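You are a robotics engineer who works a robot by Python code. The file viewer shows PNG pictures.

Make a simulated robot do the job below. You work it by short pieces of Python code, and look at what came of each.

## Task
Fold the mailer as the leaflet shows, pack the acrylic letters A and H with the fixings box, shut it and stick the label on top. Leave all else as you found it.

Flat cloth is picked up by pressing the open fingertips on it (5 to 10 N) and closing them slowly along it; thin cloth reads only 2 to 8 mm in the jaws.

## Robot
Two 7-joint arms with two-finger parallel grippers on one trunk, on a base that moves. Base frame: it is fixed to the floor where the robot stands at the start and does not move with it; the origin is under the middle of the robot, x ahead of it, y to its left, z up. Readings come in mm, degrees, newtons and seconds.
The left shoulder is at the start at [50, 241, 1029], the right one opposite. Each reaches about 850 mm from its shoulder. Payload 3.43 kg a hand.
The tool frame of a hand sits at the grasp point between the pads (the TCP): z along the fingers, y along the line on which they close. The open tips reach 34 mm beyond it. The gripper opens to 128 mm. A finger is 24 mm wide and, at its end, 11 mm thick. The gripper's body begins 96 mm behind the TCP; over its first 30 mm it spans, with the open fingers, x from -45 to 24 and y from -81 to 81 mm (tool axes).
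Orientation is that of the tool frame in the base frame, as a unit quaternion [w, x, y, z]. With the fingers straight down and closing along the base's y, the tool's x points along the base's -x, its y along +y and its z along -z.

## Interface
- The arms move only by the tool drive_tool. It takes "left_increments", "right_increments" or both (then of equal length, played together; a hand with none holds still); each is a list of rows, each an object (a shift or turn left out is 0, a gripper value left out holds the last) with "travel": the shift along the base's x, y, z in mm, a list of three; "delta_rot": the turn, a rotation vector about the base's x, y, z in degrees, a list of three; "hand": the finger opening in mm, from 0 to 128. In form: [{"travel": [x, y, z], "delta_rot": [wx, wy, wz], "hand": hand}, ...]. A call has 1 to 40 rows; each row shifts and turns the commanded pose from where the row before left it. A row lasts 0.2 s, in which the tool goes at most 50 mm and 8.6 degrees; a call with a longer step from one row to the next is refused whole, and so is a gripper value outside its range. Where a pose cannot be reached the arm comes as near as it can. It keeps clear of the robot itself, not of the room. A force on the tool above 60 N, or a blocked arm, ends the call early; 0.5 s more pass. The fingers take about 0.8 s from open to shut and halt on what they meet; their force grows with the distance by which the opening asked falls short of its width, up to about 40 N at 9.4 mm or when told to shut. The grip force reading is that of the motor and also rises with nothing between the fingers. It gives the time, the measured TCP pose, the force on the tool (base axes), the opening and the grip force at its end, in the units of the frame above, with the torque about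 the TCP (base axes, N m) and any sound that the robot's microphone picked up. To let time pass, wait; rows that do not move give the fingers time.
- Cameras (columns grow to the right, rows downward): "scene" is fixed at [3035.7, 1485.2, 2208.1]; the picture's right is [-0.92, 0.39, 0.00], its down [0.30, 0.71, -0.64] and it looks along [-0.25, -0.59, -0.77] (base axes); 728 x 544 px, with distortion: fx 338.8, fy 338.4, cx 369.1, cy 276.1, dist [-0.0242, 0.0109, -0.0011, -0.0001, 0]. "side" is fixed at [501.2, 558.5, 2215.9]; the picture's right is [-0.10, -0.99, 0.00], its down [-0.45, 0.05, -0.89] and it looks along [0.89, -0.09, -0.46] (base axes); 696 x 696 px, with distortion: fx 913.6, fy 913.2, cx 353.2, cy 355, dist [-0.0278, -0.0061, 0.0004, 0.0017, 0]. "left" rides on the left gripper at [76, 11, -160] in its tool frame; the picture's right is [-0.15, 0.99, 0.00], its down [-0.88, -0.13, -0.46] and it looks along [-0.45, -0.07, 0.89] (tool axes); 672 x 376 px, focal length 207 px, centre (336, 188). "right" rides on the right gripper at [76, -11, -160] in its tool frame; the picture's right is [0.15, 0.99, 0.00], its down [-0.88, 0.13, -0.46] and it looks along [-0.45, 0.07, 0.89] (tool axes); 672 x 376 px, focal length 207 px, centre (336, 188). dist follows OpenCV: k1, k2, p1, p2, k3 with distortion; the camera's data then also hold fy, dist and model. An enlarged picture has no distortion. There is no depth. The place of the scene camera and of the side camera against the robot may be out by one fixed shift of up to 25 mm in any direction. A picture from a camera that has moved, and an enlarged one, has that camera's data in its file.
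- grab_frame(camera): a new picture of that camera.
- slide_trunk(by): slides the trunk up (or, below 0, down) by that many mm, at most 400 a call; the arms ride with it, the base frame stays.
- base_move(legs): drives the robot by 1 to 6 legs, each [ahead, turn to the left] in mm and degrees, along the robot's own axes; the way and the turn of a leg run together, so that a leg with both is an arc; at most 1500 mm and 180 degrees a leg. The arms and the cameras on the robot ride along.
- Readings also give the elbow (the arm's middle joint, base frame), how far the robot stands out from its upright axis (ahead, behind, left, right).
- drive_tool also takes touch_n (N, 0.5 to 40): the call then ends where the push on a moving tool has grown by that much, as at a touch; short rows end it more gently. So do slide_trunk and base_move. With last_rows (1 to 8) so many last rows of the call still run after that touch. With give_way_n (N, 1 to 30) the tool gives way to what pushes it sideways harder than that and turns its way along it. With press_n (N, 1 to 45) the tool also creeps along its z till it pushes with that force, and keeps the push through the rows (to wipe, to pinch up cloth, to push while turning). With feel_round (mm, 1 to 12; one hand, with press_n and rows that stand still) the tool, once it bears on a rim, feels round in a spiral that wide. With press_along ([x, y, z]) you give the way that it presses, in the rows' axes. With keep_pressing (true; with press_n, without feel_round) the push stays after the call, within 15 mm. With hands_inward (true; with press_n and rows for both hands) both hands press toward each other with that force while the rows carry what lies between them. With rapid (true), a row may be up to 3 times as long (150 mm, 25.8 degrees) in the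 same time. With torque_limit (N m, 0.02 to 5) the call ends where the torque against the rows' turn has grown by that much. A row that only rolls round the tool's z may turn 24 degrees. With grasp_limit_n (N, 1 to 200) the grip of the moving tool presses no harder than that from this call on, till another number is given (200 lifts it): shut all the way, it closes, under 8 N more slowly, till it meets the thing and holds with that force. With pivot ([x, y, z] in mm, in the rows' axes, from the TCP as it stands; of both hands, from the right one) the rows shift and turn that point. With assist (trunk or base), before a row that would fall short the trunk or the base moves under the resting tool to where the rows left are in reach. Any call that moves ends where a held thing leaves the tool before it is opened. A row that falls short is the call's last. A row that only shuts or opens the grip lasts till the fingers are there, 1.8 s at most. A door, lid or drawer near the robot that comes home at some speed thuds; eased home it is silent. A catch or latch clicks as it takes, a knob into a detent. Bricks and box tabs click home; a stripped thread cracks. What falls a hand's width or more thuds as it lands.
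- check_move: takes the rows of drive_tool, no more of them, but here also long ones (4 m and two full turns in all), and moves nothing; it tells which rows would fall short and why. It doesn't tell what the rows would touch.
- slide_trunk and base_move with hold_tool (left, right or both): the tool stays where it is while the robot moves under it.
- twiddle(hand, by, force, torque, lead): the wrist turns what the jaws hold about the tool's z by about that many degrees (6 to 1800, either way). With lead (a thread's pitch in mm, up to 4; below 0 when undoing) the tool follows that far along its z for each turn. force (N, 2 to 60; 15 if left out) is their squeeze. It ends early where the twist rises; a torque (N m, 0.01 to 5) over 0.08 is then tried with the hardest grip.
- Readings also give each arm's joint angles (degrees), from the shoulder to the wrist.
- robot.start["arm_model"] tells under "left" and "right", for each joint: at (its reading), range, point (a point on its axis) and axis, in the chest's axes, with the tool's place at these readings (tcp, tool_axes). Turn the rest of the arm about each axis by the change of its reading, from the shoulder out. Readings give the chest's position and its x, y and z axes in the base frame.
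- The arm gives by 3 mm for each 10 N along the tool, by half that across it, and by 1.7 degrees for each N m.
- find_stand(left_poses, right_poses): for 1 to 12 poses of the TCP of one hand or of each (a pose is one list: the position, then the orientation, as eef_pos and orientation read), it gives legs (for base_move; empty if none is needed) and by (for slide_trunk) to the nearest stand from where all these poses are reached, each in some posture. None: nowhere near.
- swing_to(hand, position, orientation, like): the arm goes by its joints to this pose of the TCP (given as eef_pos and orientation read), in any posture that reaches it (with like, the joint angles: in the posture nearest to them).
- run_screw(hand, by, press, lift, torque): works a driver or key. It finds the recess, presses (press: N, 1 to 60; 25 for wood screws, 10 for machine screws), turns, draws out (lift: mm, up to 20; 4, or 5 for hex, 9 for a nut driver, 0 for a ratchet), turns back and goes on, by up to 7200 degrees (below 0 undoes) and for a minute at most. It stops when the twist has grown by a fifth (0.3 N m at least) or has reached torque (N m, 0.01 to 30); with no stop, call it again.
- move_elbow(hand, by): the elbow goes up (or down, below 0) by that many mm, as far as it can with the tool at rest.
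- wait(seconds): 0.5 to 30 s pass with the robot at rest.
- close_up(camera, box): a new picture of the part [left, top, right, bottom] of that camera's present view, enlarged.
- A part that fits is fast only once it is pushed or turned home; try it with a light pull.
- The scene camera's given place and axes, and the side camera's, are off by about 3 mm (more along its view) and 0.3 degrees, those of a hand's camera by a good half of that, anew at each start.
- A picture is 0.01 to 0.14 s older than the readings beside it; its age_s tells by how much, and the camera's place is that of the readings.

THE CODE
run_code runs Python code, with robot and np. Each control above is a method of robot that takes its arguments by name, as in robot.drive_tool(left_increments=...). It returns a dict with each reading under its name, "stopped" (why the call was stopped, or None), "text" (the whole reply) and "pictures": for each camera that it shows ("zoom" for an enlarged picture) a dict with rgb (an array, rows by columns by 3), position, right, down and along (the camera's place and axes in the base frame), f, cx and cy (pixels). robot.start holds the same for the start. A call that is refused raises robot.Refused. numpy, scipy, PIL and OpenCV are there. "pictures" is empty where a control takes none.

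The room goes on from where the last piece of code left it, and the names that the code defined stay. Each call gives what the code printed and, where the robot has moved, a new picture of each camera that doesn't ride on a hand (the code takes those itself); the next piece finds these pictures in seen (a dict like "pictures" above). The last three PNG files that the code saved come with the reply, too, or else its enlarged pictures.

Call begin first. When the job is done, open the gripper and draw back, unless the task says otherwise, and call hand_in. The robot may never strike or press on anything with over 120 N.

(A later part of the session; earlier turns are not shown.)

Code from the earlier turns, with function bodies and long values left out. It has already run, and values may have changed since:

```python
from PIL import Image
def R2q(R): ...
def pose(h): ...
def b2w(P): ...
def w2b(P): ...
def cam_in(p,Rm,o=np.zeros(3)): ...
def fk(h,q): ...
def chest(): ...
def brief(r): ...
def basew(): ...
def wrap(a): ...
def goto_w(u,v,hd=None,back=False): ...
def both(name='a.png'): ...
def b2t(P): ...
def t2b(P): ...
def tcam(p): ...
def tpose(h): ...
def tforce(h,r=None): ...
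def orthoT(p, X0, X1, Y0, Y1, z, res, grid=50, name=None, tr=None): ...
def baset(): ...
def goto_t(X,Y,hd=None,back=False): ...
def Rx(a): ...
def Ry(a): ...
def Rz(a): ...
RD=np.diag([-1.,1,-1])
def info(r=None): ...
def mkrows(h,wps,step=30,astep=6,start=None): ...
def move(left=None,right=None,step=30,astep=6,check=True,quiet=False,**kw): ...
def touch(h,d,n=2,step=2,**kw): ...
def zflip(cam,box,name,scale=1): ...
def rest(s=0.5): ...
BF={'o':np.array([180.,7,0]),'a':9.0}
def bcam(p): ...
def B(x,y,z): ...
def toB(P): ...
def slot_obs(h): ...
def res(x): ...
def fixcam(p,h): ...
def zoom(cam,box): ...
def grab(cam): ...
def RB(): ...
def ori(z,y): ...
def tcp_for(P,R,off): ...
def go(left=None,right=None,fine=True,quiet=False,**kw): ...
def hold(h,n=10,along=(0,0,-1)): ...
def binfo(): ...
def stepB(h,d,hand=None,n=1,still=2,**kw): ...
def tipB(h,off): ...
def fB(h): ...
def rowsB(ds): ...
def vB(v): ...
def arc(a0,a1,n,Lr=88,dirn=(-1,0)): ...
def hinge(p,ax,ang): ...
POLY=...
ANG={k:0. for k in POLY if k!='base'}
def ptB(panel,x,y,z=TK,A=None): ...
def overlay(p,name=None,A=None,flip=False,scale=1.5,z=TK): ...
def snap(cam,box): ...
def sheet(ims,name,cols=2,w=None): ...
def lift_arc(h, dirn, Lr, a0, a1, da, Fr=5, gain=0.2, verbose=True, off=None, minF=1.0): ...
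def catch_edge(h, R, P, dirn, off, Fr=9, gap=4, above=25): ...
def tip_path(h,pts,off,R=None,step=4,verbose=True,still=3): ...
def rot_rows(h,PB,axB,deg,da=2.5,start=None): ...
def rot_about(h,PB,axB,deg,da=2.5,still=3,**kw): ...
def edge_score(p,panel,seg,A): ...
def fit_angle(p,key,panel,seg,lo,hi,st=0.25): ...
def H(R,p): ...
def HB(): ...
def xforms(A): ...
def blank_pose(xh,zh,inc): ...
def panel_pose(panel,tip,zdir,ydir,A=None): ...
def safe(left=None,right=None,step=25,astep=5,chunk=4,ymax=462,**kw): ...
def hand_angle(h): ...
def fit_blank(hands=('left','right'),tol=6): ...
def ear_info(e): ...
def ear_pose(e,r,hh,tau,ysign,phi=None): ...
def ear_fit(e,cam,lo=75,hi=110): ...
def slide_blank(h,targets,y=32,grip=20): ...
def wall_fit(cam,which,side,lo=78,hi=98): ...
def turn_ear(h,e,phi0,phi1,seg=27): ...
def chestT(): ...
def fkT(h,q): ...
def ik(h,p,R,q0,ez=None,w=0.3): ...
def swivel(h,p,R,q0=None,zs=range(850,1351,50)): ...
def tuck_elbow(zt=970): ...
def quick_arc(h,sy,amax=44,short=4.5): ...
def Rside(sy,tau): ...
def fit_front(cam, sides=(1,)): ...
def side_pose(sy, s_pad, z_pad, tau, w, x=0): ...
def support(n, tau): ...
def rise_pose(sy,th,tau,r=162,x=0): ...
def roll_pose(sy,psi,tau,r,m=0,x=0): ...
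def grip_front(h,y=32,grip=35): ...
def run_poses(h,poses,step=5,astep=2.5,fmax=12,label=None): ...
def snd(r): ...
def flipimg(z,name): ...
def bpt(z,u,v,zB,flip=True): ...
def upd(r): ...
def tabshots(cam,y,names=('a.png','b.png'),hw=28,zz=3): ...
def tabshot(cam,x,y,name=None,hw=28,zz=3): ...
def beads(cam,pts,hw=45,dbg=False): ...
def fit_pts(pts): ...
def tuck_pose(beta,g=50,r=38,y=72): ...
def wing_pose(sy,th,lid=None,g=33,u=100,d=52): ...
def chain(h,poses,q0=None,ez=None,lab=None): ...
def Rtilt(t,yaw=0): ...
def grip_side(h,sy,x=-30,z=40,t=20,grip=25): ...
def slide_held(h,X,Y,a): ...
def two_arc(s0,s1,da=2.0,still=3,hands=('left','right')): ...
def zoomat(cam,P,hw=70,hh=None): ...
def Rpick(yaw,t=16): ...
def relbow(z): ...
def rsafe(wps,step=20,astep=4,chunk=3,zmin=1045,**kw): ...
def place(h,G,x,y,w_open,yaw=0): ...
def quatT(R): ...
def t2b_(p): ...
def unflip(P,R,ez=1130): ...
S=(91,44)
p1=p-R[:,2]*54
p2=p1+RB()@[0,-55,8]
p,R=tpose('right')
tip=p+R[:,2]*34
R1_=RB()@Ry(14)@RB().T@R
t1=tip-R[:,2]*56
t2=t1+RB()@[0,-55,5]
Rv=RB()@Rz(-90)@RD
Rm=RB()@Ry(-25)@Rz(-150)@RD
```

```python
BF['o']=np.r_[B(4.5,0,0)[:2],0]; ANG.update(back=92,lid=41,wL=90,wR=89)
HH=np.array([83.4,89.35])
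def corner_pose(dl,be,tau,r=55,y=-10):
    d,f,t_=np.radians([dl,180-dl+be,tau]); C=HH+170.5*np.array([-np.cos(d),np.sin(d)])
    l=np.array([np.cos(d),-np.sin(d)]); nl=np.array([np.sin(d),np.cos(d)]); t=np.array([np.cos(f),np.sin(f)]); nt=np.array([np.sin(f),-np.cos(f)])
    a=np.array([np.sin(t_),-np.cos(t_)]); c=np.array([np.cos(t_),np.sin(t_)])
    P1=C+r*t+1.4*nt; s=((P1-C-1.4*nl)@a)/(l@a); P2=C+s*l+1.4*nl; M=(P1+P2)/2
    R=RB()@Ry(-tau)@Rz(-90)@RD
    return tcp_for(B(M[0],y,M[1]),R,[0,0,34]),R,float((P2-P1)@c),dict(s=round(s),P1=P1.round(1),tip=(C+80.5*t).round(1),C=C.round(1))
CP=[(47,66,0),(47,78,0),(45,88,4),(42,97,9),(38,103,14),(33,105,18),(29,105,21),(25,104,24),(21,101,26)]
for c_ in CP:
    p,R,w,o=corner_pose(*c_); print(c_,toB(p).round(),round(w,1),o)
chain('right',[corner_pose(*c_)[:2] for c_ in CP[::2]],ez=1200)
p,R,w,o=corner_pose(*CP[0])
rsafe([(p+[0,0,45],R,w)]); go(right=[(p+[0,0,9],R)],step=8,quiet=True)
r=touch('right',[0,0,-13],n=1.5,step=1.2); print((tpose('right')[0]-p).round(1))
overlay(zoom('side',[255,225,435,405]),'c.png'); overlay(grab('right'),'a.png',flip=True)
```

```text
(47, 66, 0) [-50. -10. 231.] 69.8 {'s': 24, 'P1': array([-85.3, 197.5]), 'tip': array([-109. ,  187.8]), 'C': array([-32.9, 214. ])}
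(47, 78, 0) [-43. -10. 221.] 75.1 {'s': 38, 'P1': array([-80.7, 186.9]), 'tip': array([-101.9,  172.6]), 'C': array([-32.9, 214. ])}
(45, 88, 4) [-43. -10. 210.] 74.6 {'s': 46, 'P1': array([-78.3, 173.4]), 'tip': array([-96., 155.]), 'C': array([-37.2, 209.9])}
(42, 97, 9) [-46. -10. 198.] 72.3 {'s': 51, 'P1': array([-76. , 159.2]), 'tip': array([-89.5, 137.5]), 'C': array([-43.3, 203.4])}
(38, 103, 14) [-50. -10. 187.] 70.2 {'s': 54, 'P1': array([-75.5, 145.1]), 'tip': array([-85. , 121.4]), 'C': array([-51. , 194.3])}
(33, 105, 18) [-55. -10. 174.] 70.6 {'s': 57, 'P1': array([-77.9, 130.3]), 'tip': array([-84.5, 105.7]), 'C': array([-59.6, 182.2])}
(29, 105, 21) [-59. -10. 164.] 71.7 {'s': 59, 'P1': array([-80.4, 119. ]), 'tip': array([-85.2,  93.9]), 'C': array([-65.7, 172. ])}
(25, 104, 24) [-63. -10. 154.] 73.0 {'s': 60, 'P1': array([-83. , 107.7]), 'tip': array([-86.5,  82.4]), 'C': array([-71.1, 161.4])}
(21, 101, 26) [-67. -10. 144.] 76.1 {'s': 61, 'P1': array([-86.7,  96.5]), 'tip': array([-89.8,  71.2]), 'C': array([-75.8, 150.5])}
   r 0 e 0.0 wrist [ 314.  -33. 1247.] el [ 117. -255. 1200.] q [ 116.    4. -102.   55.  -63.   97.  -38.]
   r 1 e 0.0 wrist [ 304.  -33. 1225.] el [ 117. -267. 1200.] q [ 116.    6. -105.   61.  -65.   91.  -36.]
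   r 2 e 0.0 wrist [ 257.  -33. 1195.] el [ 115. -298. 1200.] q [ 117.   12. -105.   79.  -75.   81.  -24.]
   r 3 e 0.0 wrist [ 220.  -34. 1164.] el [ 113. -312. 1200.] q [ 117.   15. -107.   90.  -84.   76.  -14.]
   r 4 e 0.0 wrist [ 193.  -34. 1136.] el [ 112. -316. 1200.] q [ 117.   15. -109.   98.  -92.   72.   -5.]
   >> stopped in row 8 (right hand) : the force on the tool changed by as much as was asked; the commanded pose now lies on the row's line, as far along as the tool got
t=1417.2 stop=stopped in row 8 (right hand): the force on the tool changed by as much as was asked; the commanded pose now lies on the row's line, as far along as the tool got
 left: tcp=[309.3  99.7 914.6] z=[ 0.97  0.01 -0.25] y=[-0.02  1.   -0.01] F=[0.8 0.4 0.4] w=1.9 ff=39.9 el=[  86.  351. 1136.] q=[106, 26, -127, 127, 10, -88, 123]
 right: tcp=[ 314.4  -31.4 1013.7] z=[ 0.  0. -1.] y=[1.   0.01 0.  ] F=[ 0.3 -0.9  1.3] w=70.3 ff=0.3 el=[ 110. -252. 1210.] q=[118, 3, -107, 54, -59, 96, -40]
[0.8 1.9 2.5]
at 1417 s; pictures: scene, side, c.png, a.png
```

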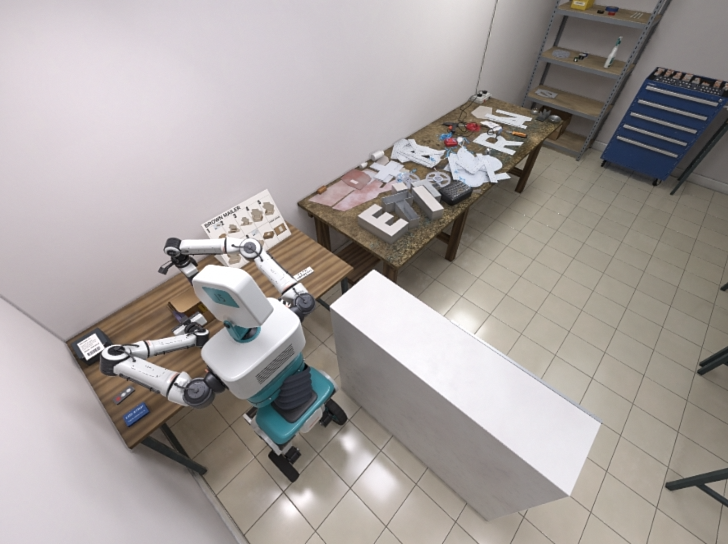

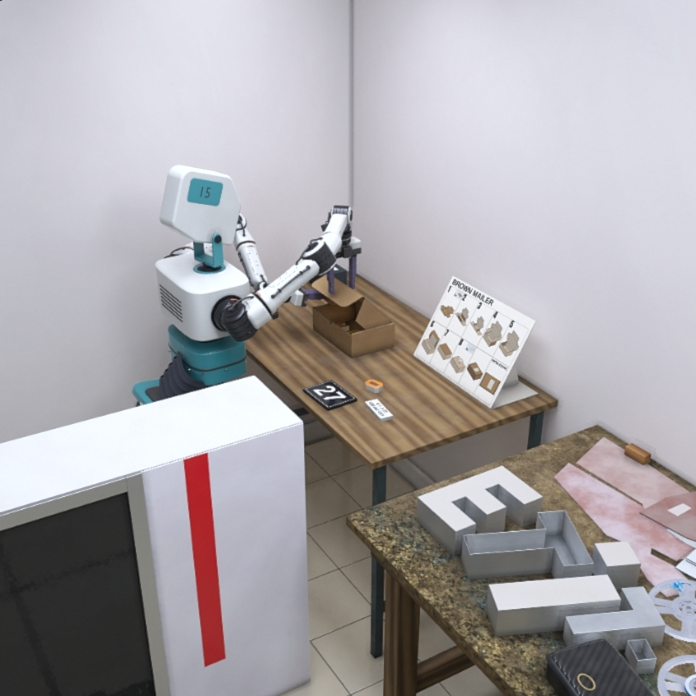

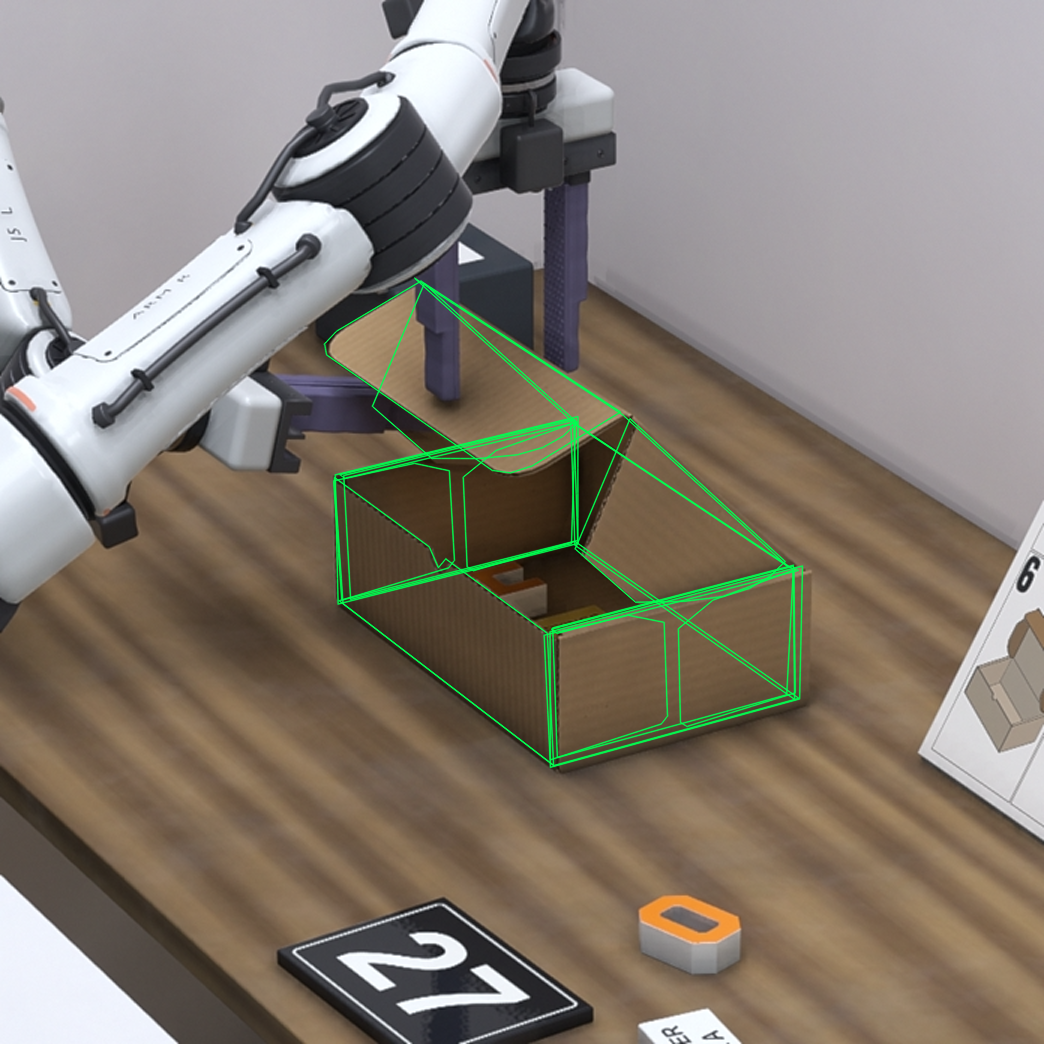

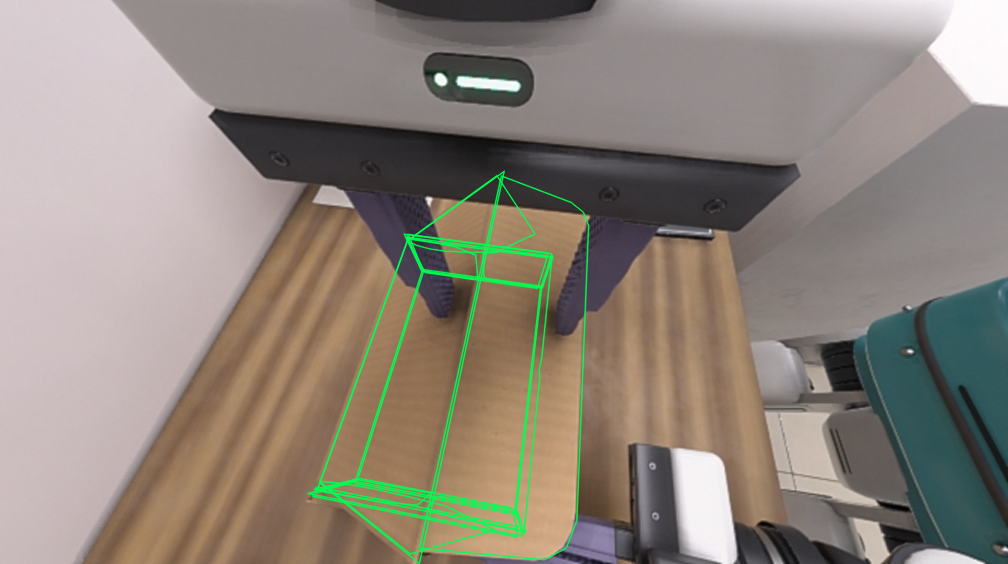

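```python
stepB('left',[0,0,0],hand=26,still=6); binfo()
p,R=tpose('left'); tip=p+R[:,2]*34; R1_=RB()@Ry(14)@RB().T@R
t1=tip-R[:,2]*56; t2=t1+RB()@[0,58,0]
safe(left=[(tcp_for(t1,R1_,[0,0,34]),R1_),(tcp_for(t2,R1_,[0,0,34]),R1_)],step=10,astep=2.5,chunk=3); binfo()
Rv=RB()@RD
safe(left=[(tcp_for(B(-12,225,45),Rv,[0,0,34]),Rv)],step=15,astep=4,chunk=3); info()
def gapshot(name,flip=True,ov=False):
    z=zoomat('left',B(-75,80,110),110,95)
    if ov: overlay(z,name,flip=True)
    else: Image.fromarray(np.asarray(z['rgb']).astype(np.uint8)[::-1,::-1]).resize((1008,564),Image.BICUBIC).save(name)
    return z
overlay(grab('left'),'a.png',flip=True); overlay(zoom('side',[255,225,435,405]),'c.png')
```

```text
B left tcp [-54.3 123.  134.9] tip [-21.4 123.3 126.3] F [ 0.  -0.2  0.8] w 25.8
  B right tcp [-49.5  -8.1 234.1] tip [-49.5  -8.  200.1] F [ 0.7  0.1 -0.7] w 70.3
  B left tcp [-105.8  179.1  156.6] tip [-75.9 179.5 140.5] F [0.1 0.6 0.2] w 25.8
  B right tcp [-49.9  -9.4 233.9] tip [-49.9  -9.4 199.9] F [ 1.  -0.2  1. ] w 70.3
t=1430.0 stop=None
 left: tcp=[350.4 202.3 858.3] z=[ 0. -0. -1.] y=[-0.01  1.   -0.  ] F=[-0.  -0.8 -0.4] w=25.8 ff=0.1 el=[  90.  346. 1138.] q=[106, 25, -115, 65, 111, -80, 33]
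 right: tcp=[ 314.2  -32.6 1013.6] z=[ 0.  0. -1.] y=[1.   0.01 0.  ] F=[0.5 0.4 1. ] w=70.3 ff=0.5 el=[ 107. -250. 1210.] q=[118, 3, -107, 54, -59, 96, -40]
at 1430 s; pictures: scene, side, a.png, c.png
```

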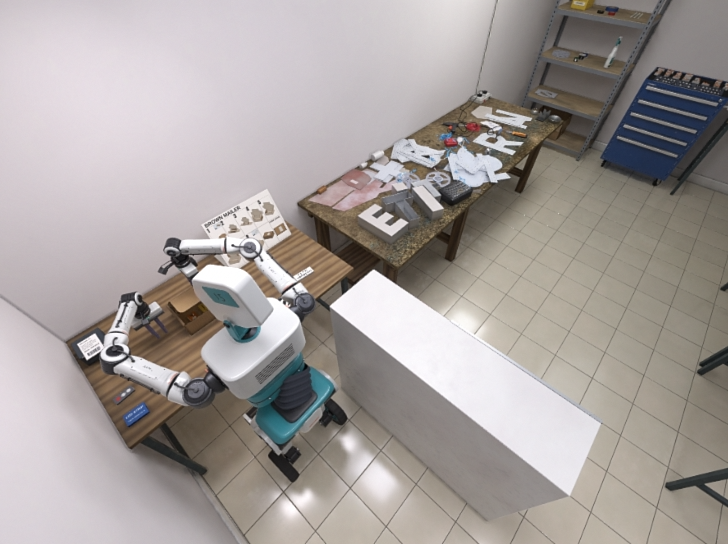

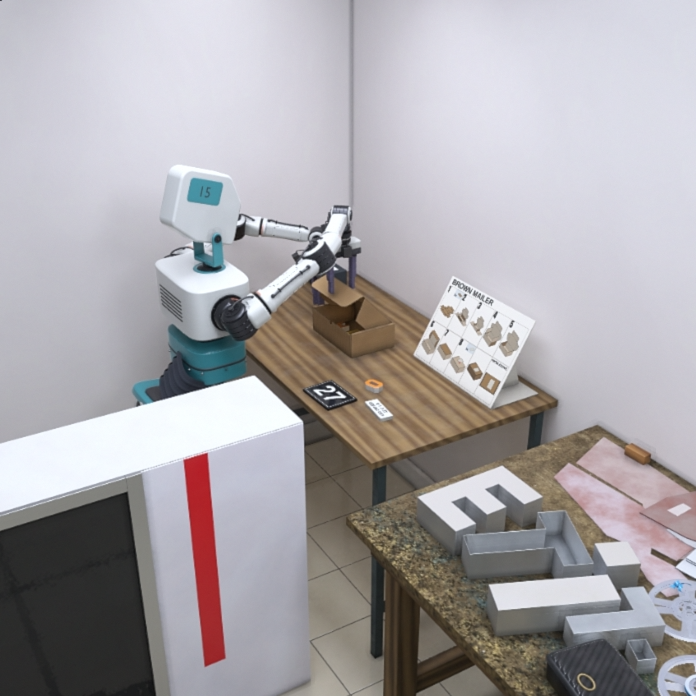

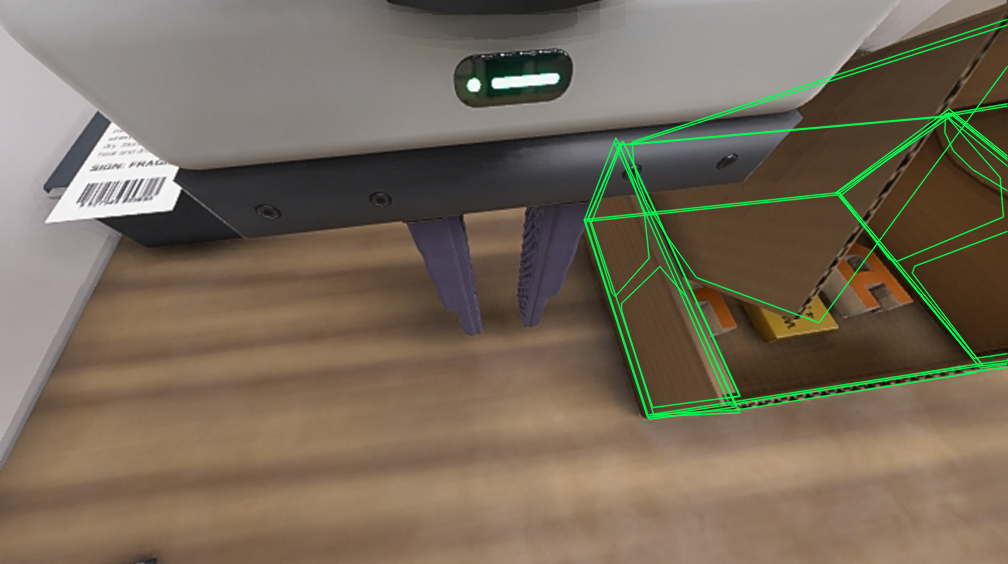

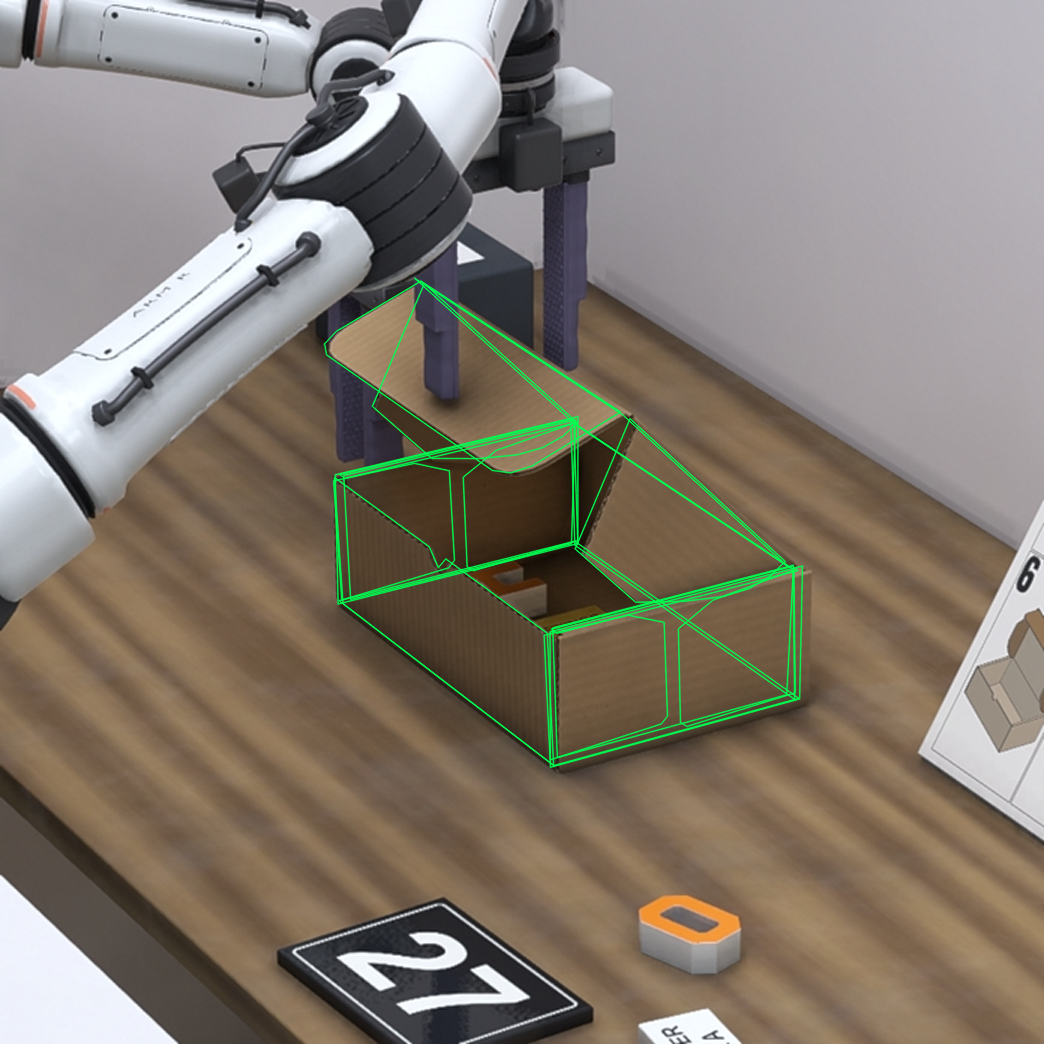

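```python
def setlid(dl,be): ANG['lid']=90-dl-(ANG['back']-90); ANG['tuck']=be
def cstep(states):
    for c_ in states:
        p,R,w,o=corner_pose(*c_)
        rows=mkrows('right',[(p,R)],2.5,1.2)
        if abs(w-CW[0])>=3: rows[0]['hand']=float(w); CW[0]=w
        rows+=[{'travel':[0,0,0]}]*3
        r=upd(robot.drive_tool(right_increments=rows)); f=fB('right'); setlid(c_[0],c_[1])
        print(c_,'err',((tpose('right')[0]-p)@RB()).round(1),'F',f.round(1),'w',r['right_gripper_width'],round(w,1),'ff',r['right_finger_force'],r['stopped'] or '')
        if r['stopped'] or np.linalg.norm(f)>12: return False
    return True
CW=[70]
cstep([(47,72,0),(47,78,0),(46,83,2),(45,88,4),(43.5,93,6.5),(42,97,9)])
overlay(grab('left'),'a.png',flip=True); overlay(zoom('side',[275,245,415,385]),'c.png')
```

```text
(47, 72, 0) err [-1.7 -0.5 -0.4] F [-0.7 -0.2  1. ] w 70.3 72.8 ff 0.1 
(47, 78, 0) err [-0.5  0.6 -1.4] F [-0.8  1.5  0.8] w 75.1 75.1 ff 0.9 
(46, 83, 2) err [1.  0.6 1.6] F [-0.6  0.7  1.1] w 75.1 75.1 ff 0.8 
(45, 88, 4) err [ 1.   0.4 -0.6] F [-0.4  0.7  3.1] w 75.1 74.6 ff 0.6 
(43.5, 93, 6.5) err [-2.9  0.3 -0.4] F [-0.6  0.7  1.8] w 75.1 73.6 ff 0.4 
(42, 97, 9) err [ 0.2 -2.3  0.3] F [-2.  -0.8  1.5] w 75.1 72.3 ff 0.6
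at 1439 s; pictures: scene, side, a.png, c.png
```

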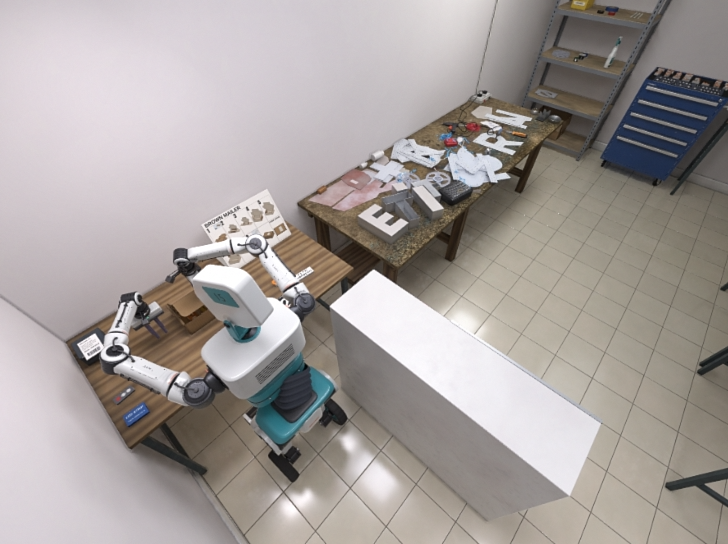

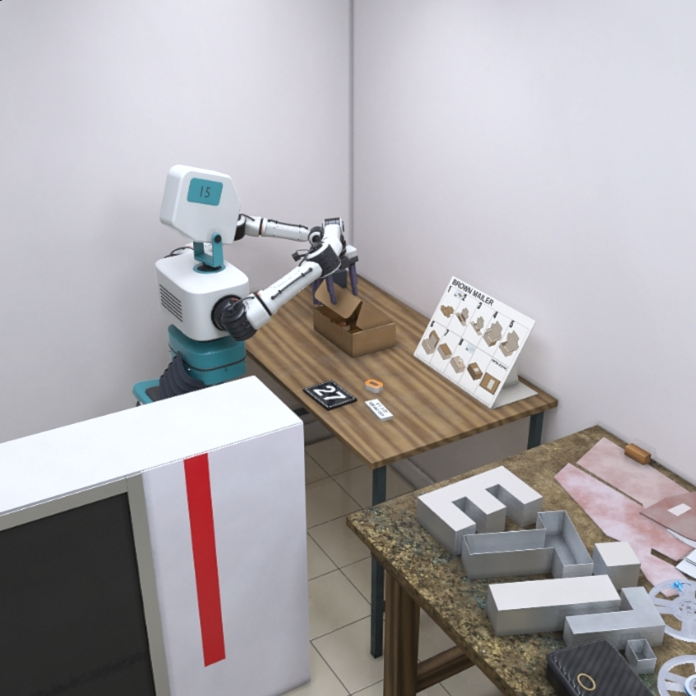

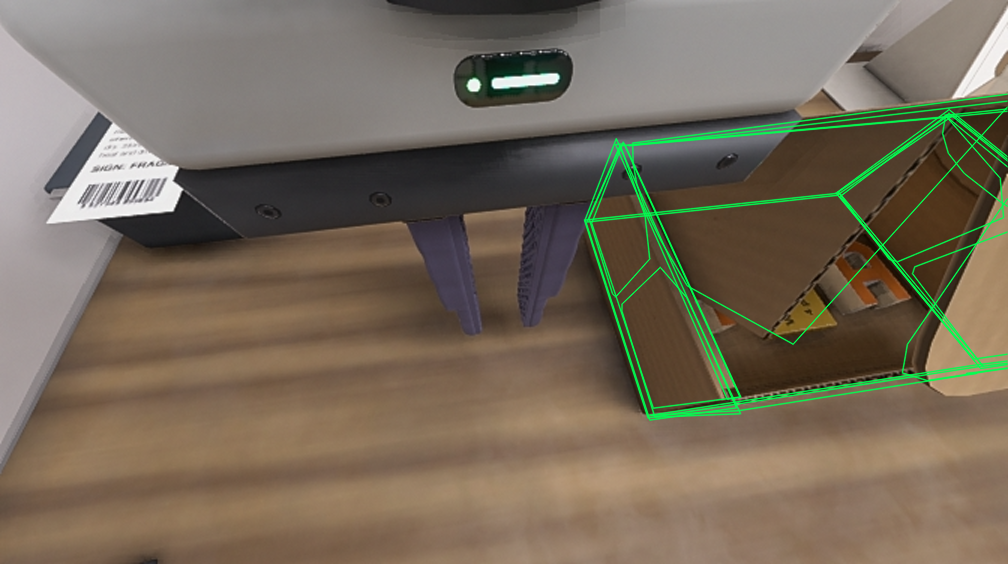

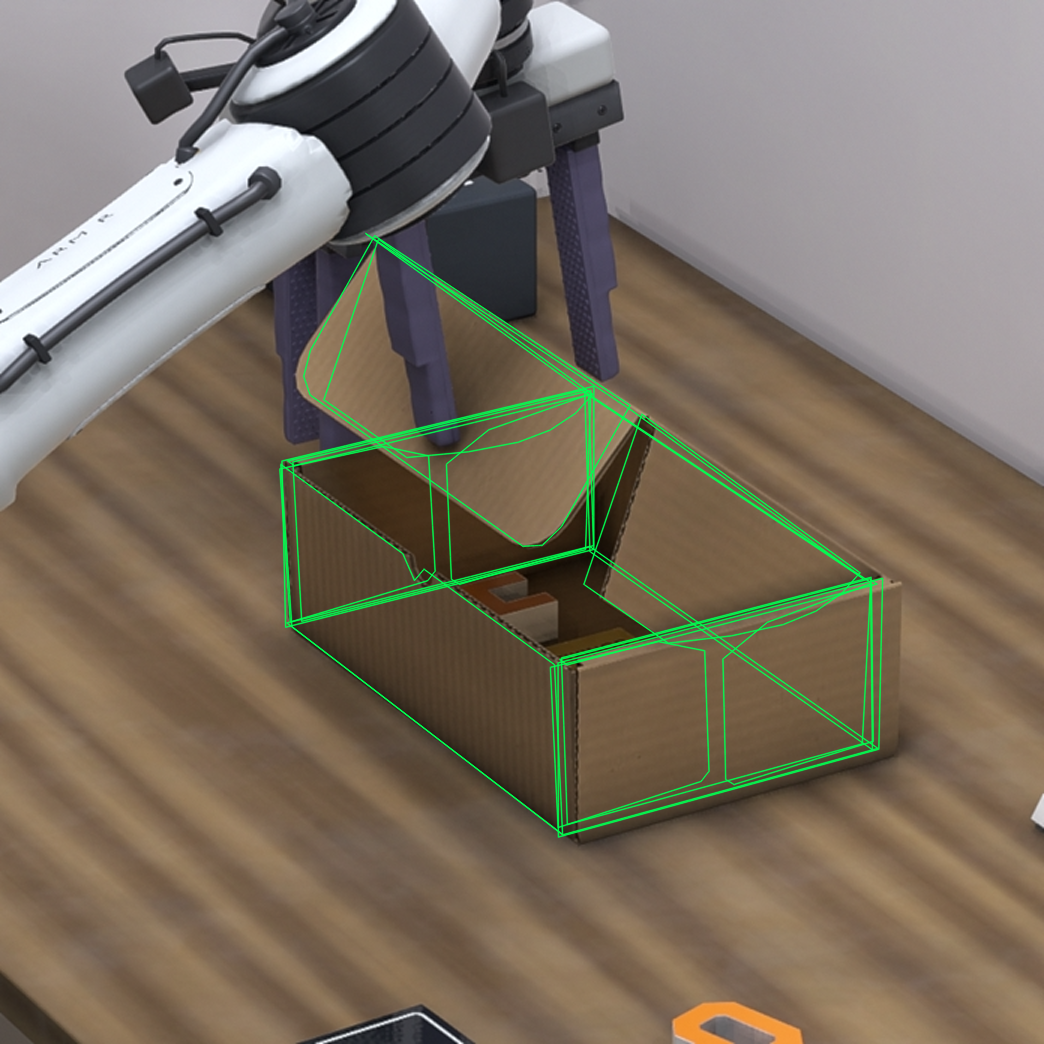

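```python
stepB('right',[0,0,0],hand=68,still=4); CW=[70]
cstep([(40,100,11.5),(38,103,14),(35.5,104,16)])
overlay(grab('left'),'a.png',flip=True); overlay(zoom('side',[275,245,415,385]),'c.png')
z=zoom('left',[0,40,260,200]); Image.fromarray(np.asarray(z['rgb']).astype(np.uint8)[::-1,::-1]).resize((1008,564),Image.BICUBIC).save('b.png')
```

```text
(40, 100, 11.5) err [ 1.9 -1.9  0.1] F [-1.4  0.1  2.3] w 67.5 71.3 ff 0.0 
(38, 103, 14) err [ 0.4 -1.2 -1.1] F [-0.1 -1.3  1.7] w 67.5 70.2 ff 0.3 
(35.5, 104, 16) err [-1.5  1.8 -1.4] F [-1.  -0.7  0.7] w 67.5 70.4 ff 0.7
at 1445 s; pictures: scene, side, a.png, c.png, b.png
```

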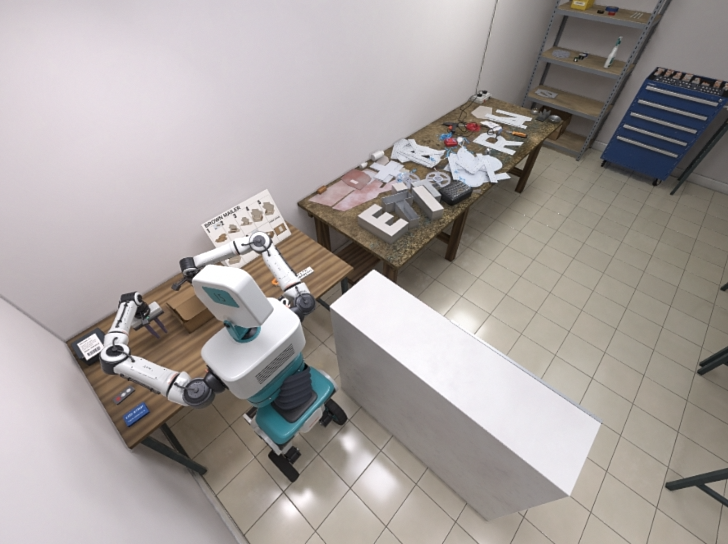

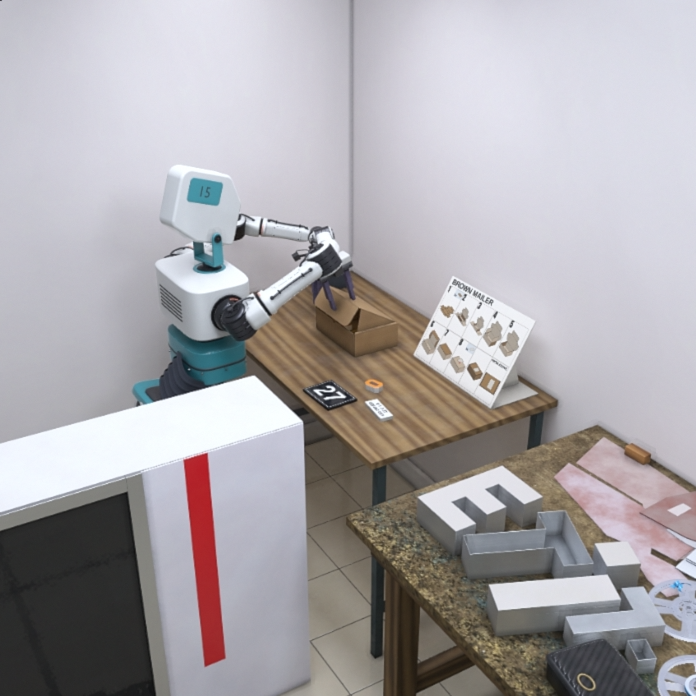

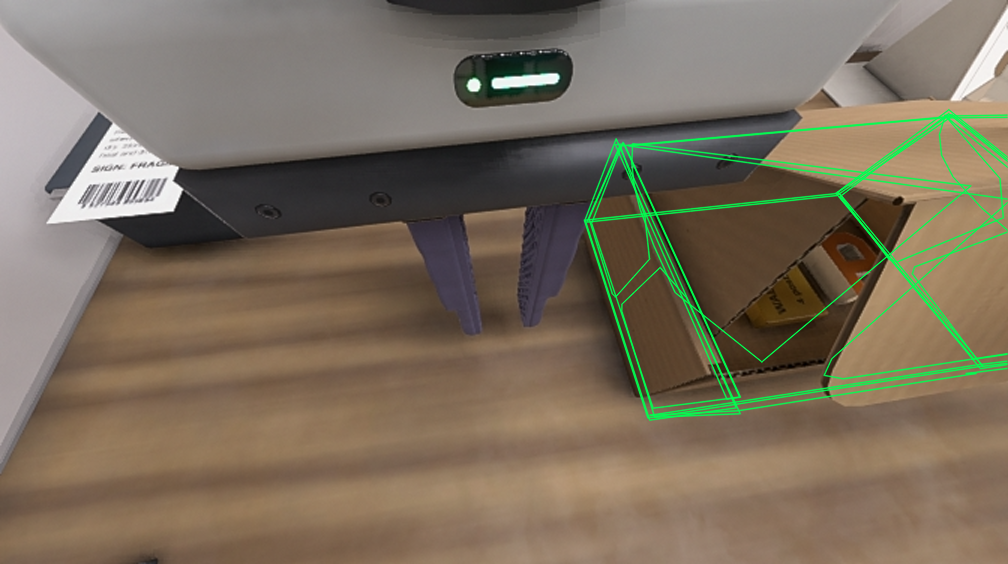

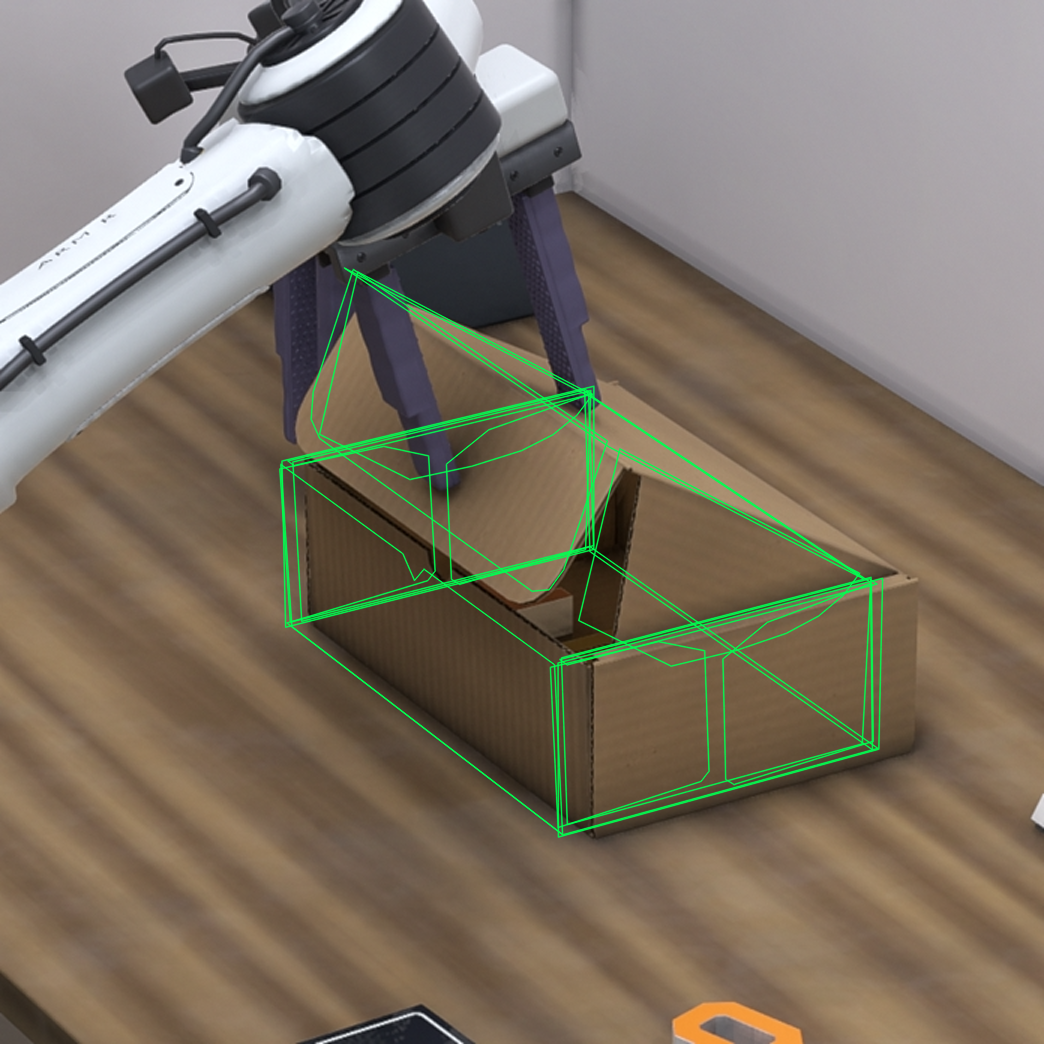

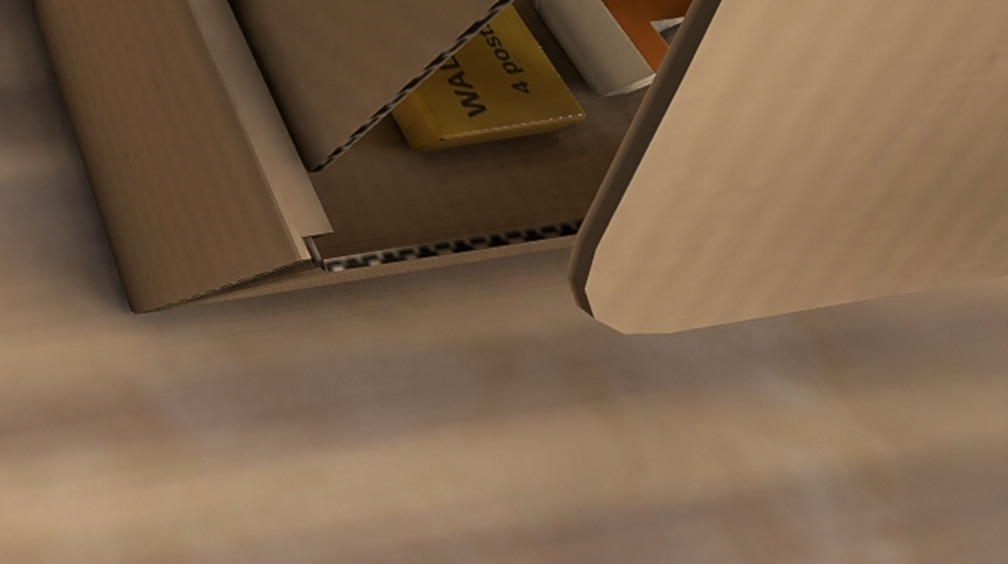

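```python
g=grab('left'); z=zoom('left',[0,40,260,200])
print(POLY['soL'])
for nm,u,v,zz in [('outer foot',133,313,1.4),('strip in',333,232,91.8),('strip in far',198,0,91.8),('front top in L',330,259,89.4),('front top in R',582,221,89.4)]:
    print(nm,bpt(z,u/1.5,v/1.5,zz).round(1))
def ony(z,u,v,yB,flip=True):
    h,w=np.asarray(z['rgb']).shape[:2]
    if flip: u,v=w-1-u,h-1-v
    tc=tcam(z); d=tc['along']+tc['right']*(u-tc['cx'])/tc['f']+tc['down']*(v-tc['cy'])/tc['f']
    o=toB(tc['position']); d=d@RB(); return o+d*(yB-o[1])/d[1]
print('crease',ony(g,899/1.5,199/1.5,124).round(1),'tip',ony(z,630/1.5,334/1.5,102).round(1))
zr=grab('right'); overlay(zr,'a.png',flip=True); binfo()
```

```text
[(-88, 132), (88, 132), (88, 221), (-88, 221)]
outer foot [-72.1 135.4   1.4]
strip in [-68.5 129.4  91.8]
strip in far [-13.9 136.3  91.8]
front top in L [-73.1 130.7  89.4]
front top in R [-73.   76.1  89.4]
crease [-45.1 124.  175. ] tip [-93.  102.  110.2]
  B left tcp [-11.9 225.3  79.2] tip [-11.8 225.1  45.2] F [-0.4 -1.   0.3] w 25.8
  B right tcp [-53.9  -8.2 178.7] tip [-44.3  -8.  146.1] F [-1.  -0.7  0.7] w 67.5
at 1445 s; pictures: a.png
```

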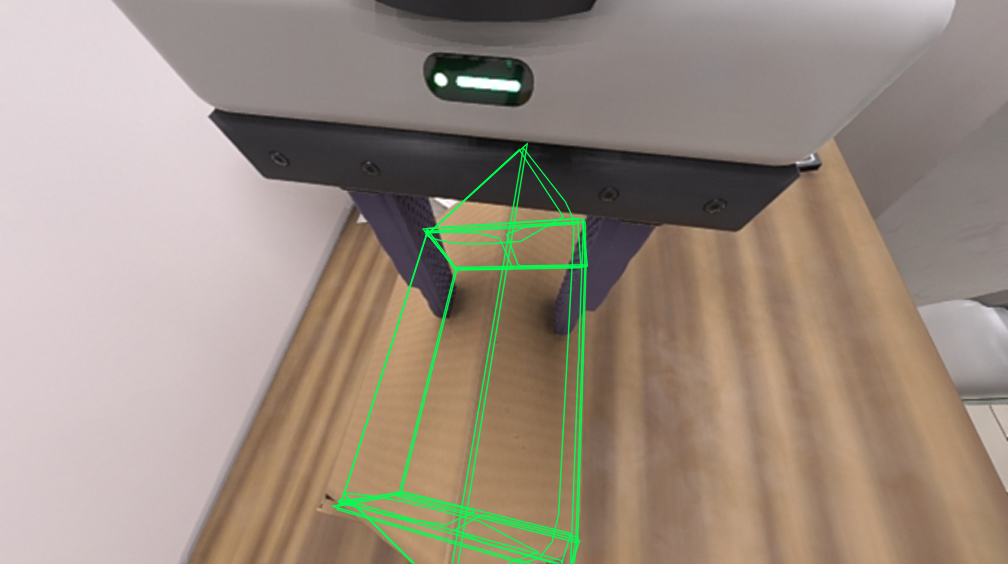

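```python
BF['o']=np.r_[B(15.7,2,0)[:2],0]; ANG['back']=91; HH=np.array([85.0,89.38])
p,R=tpose('right'); rsafe([(p+RB()@[-10,0,30],R,85)],step=5); rsafe([(p+RB()@[-10,0,62],R)],step=10)
g=grab('left'); setlid(31,67); overlay(g,'a.png',flip=True); overlay(zoom('side',[275,245,415,385]),'c.png'); overlay(grab('right'),'b.png',flip=True)
```

```text
at 1451 s; pictures: scene, side, a.png, c.png, b.png
```

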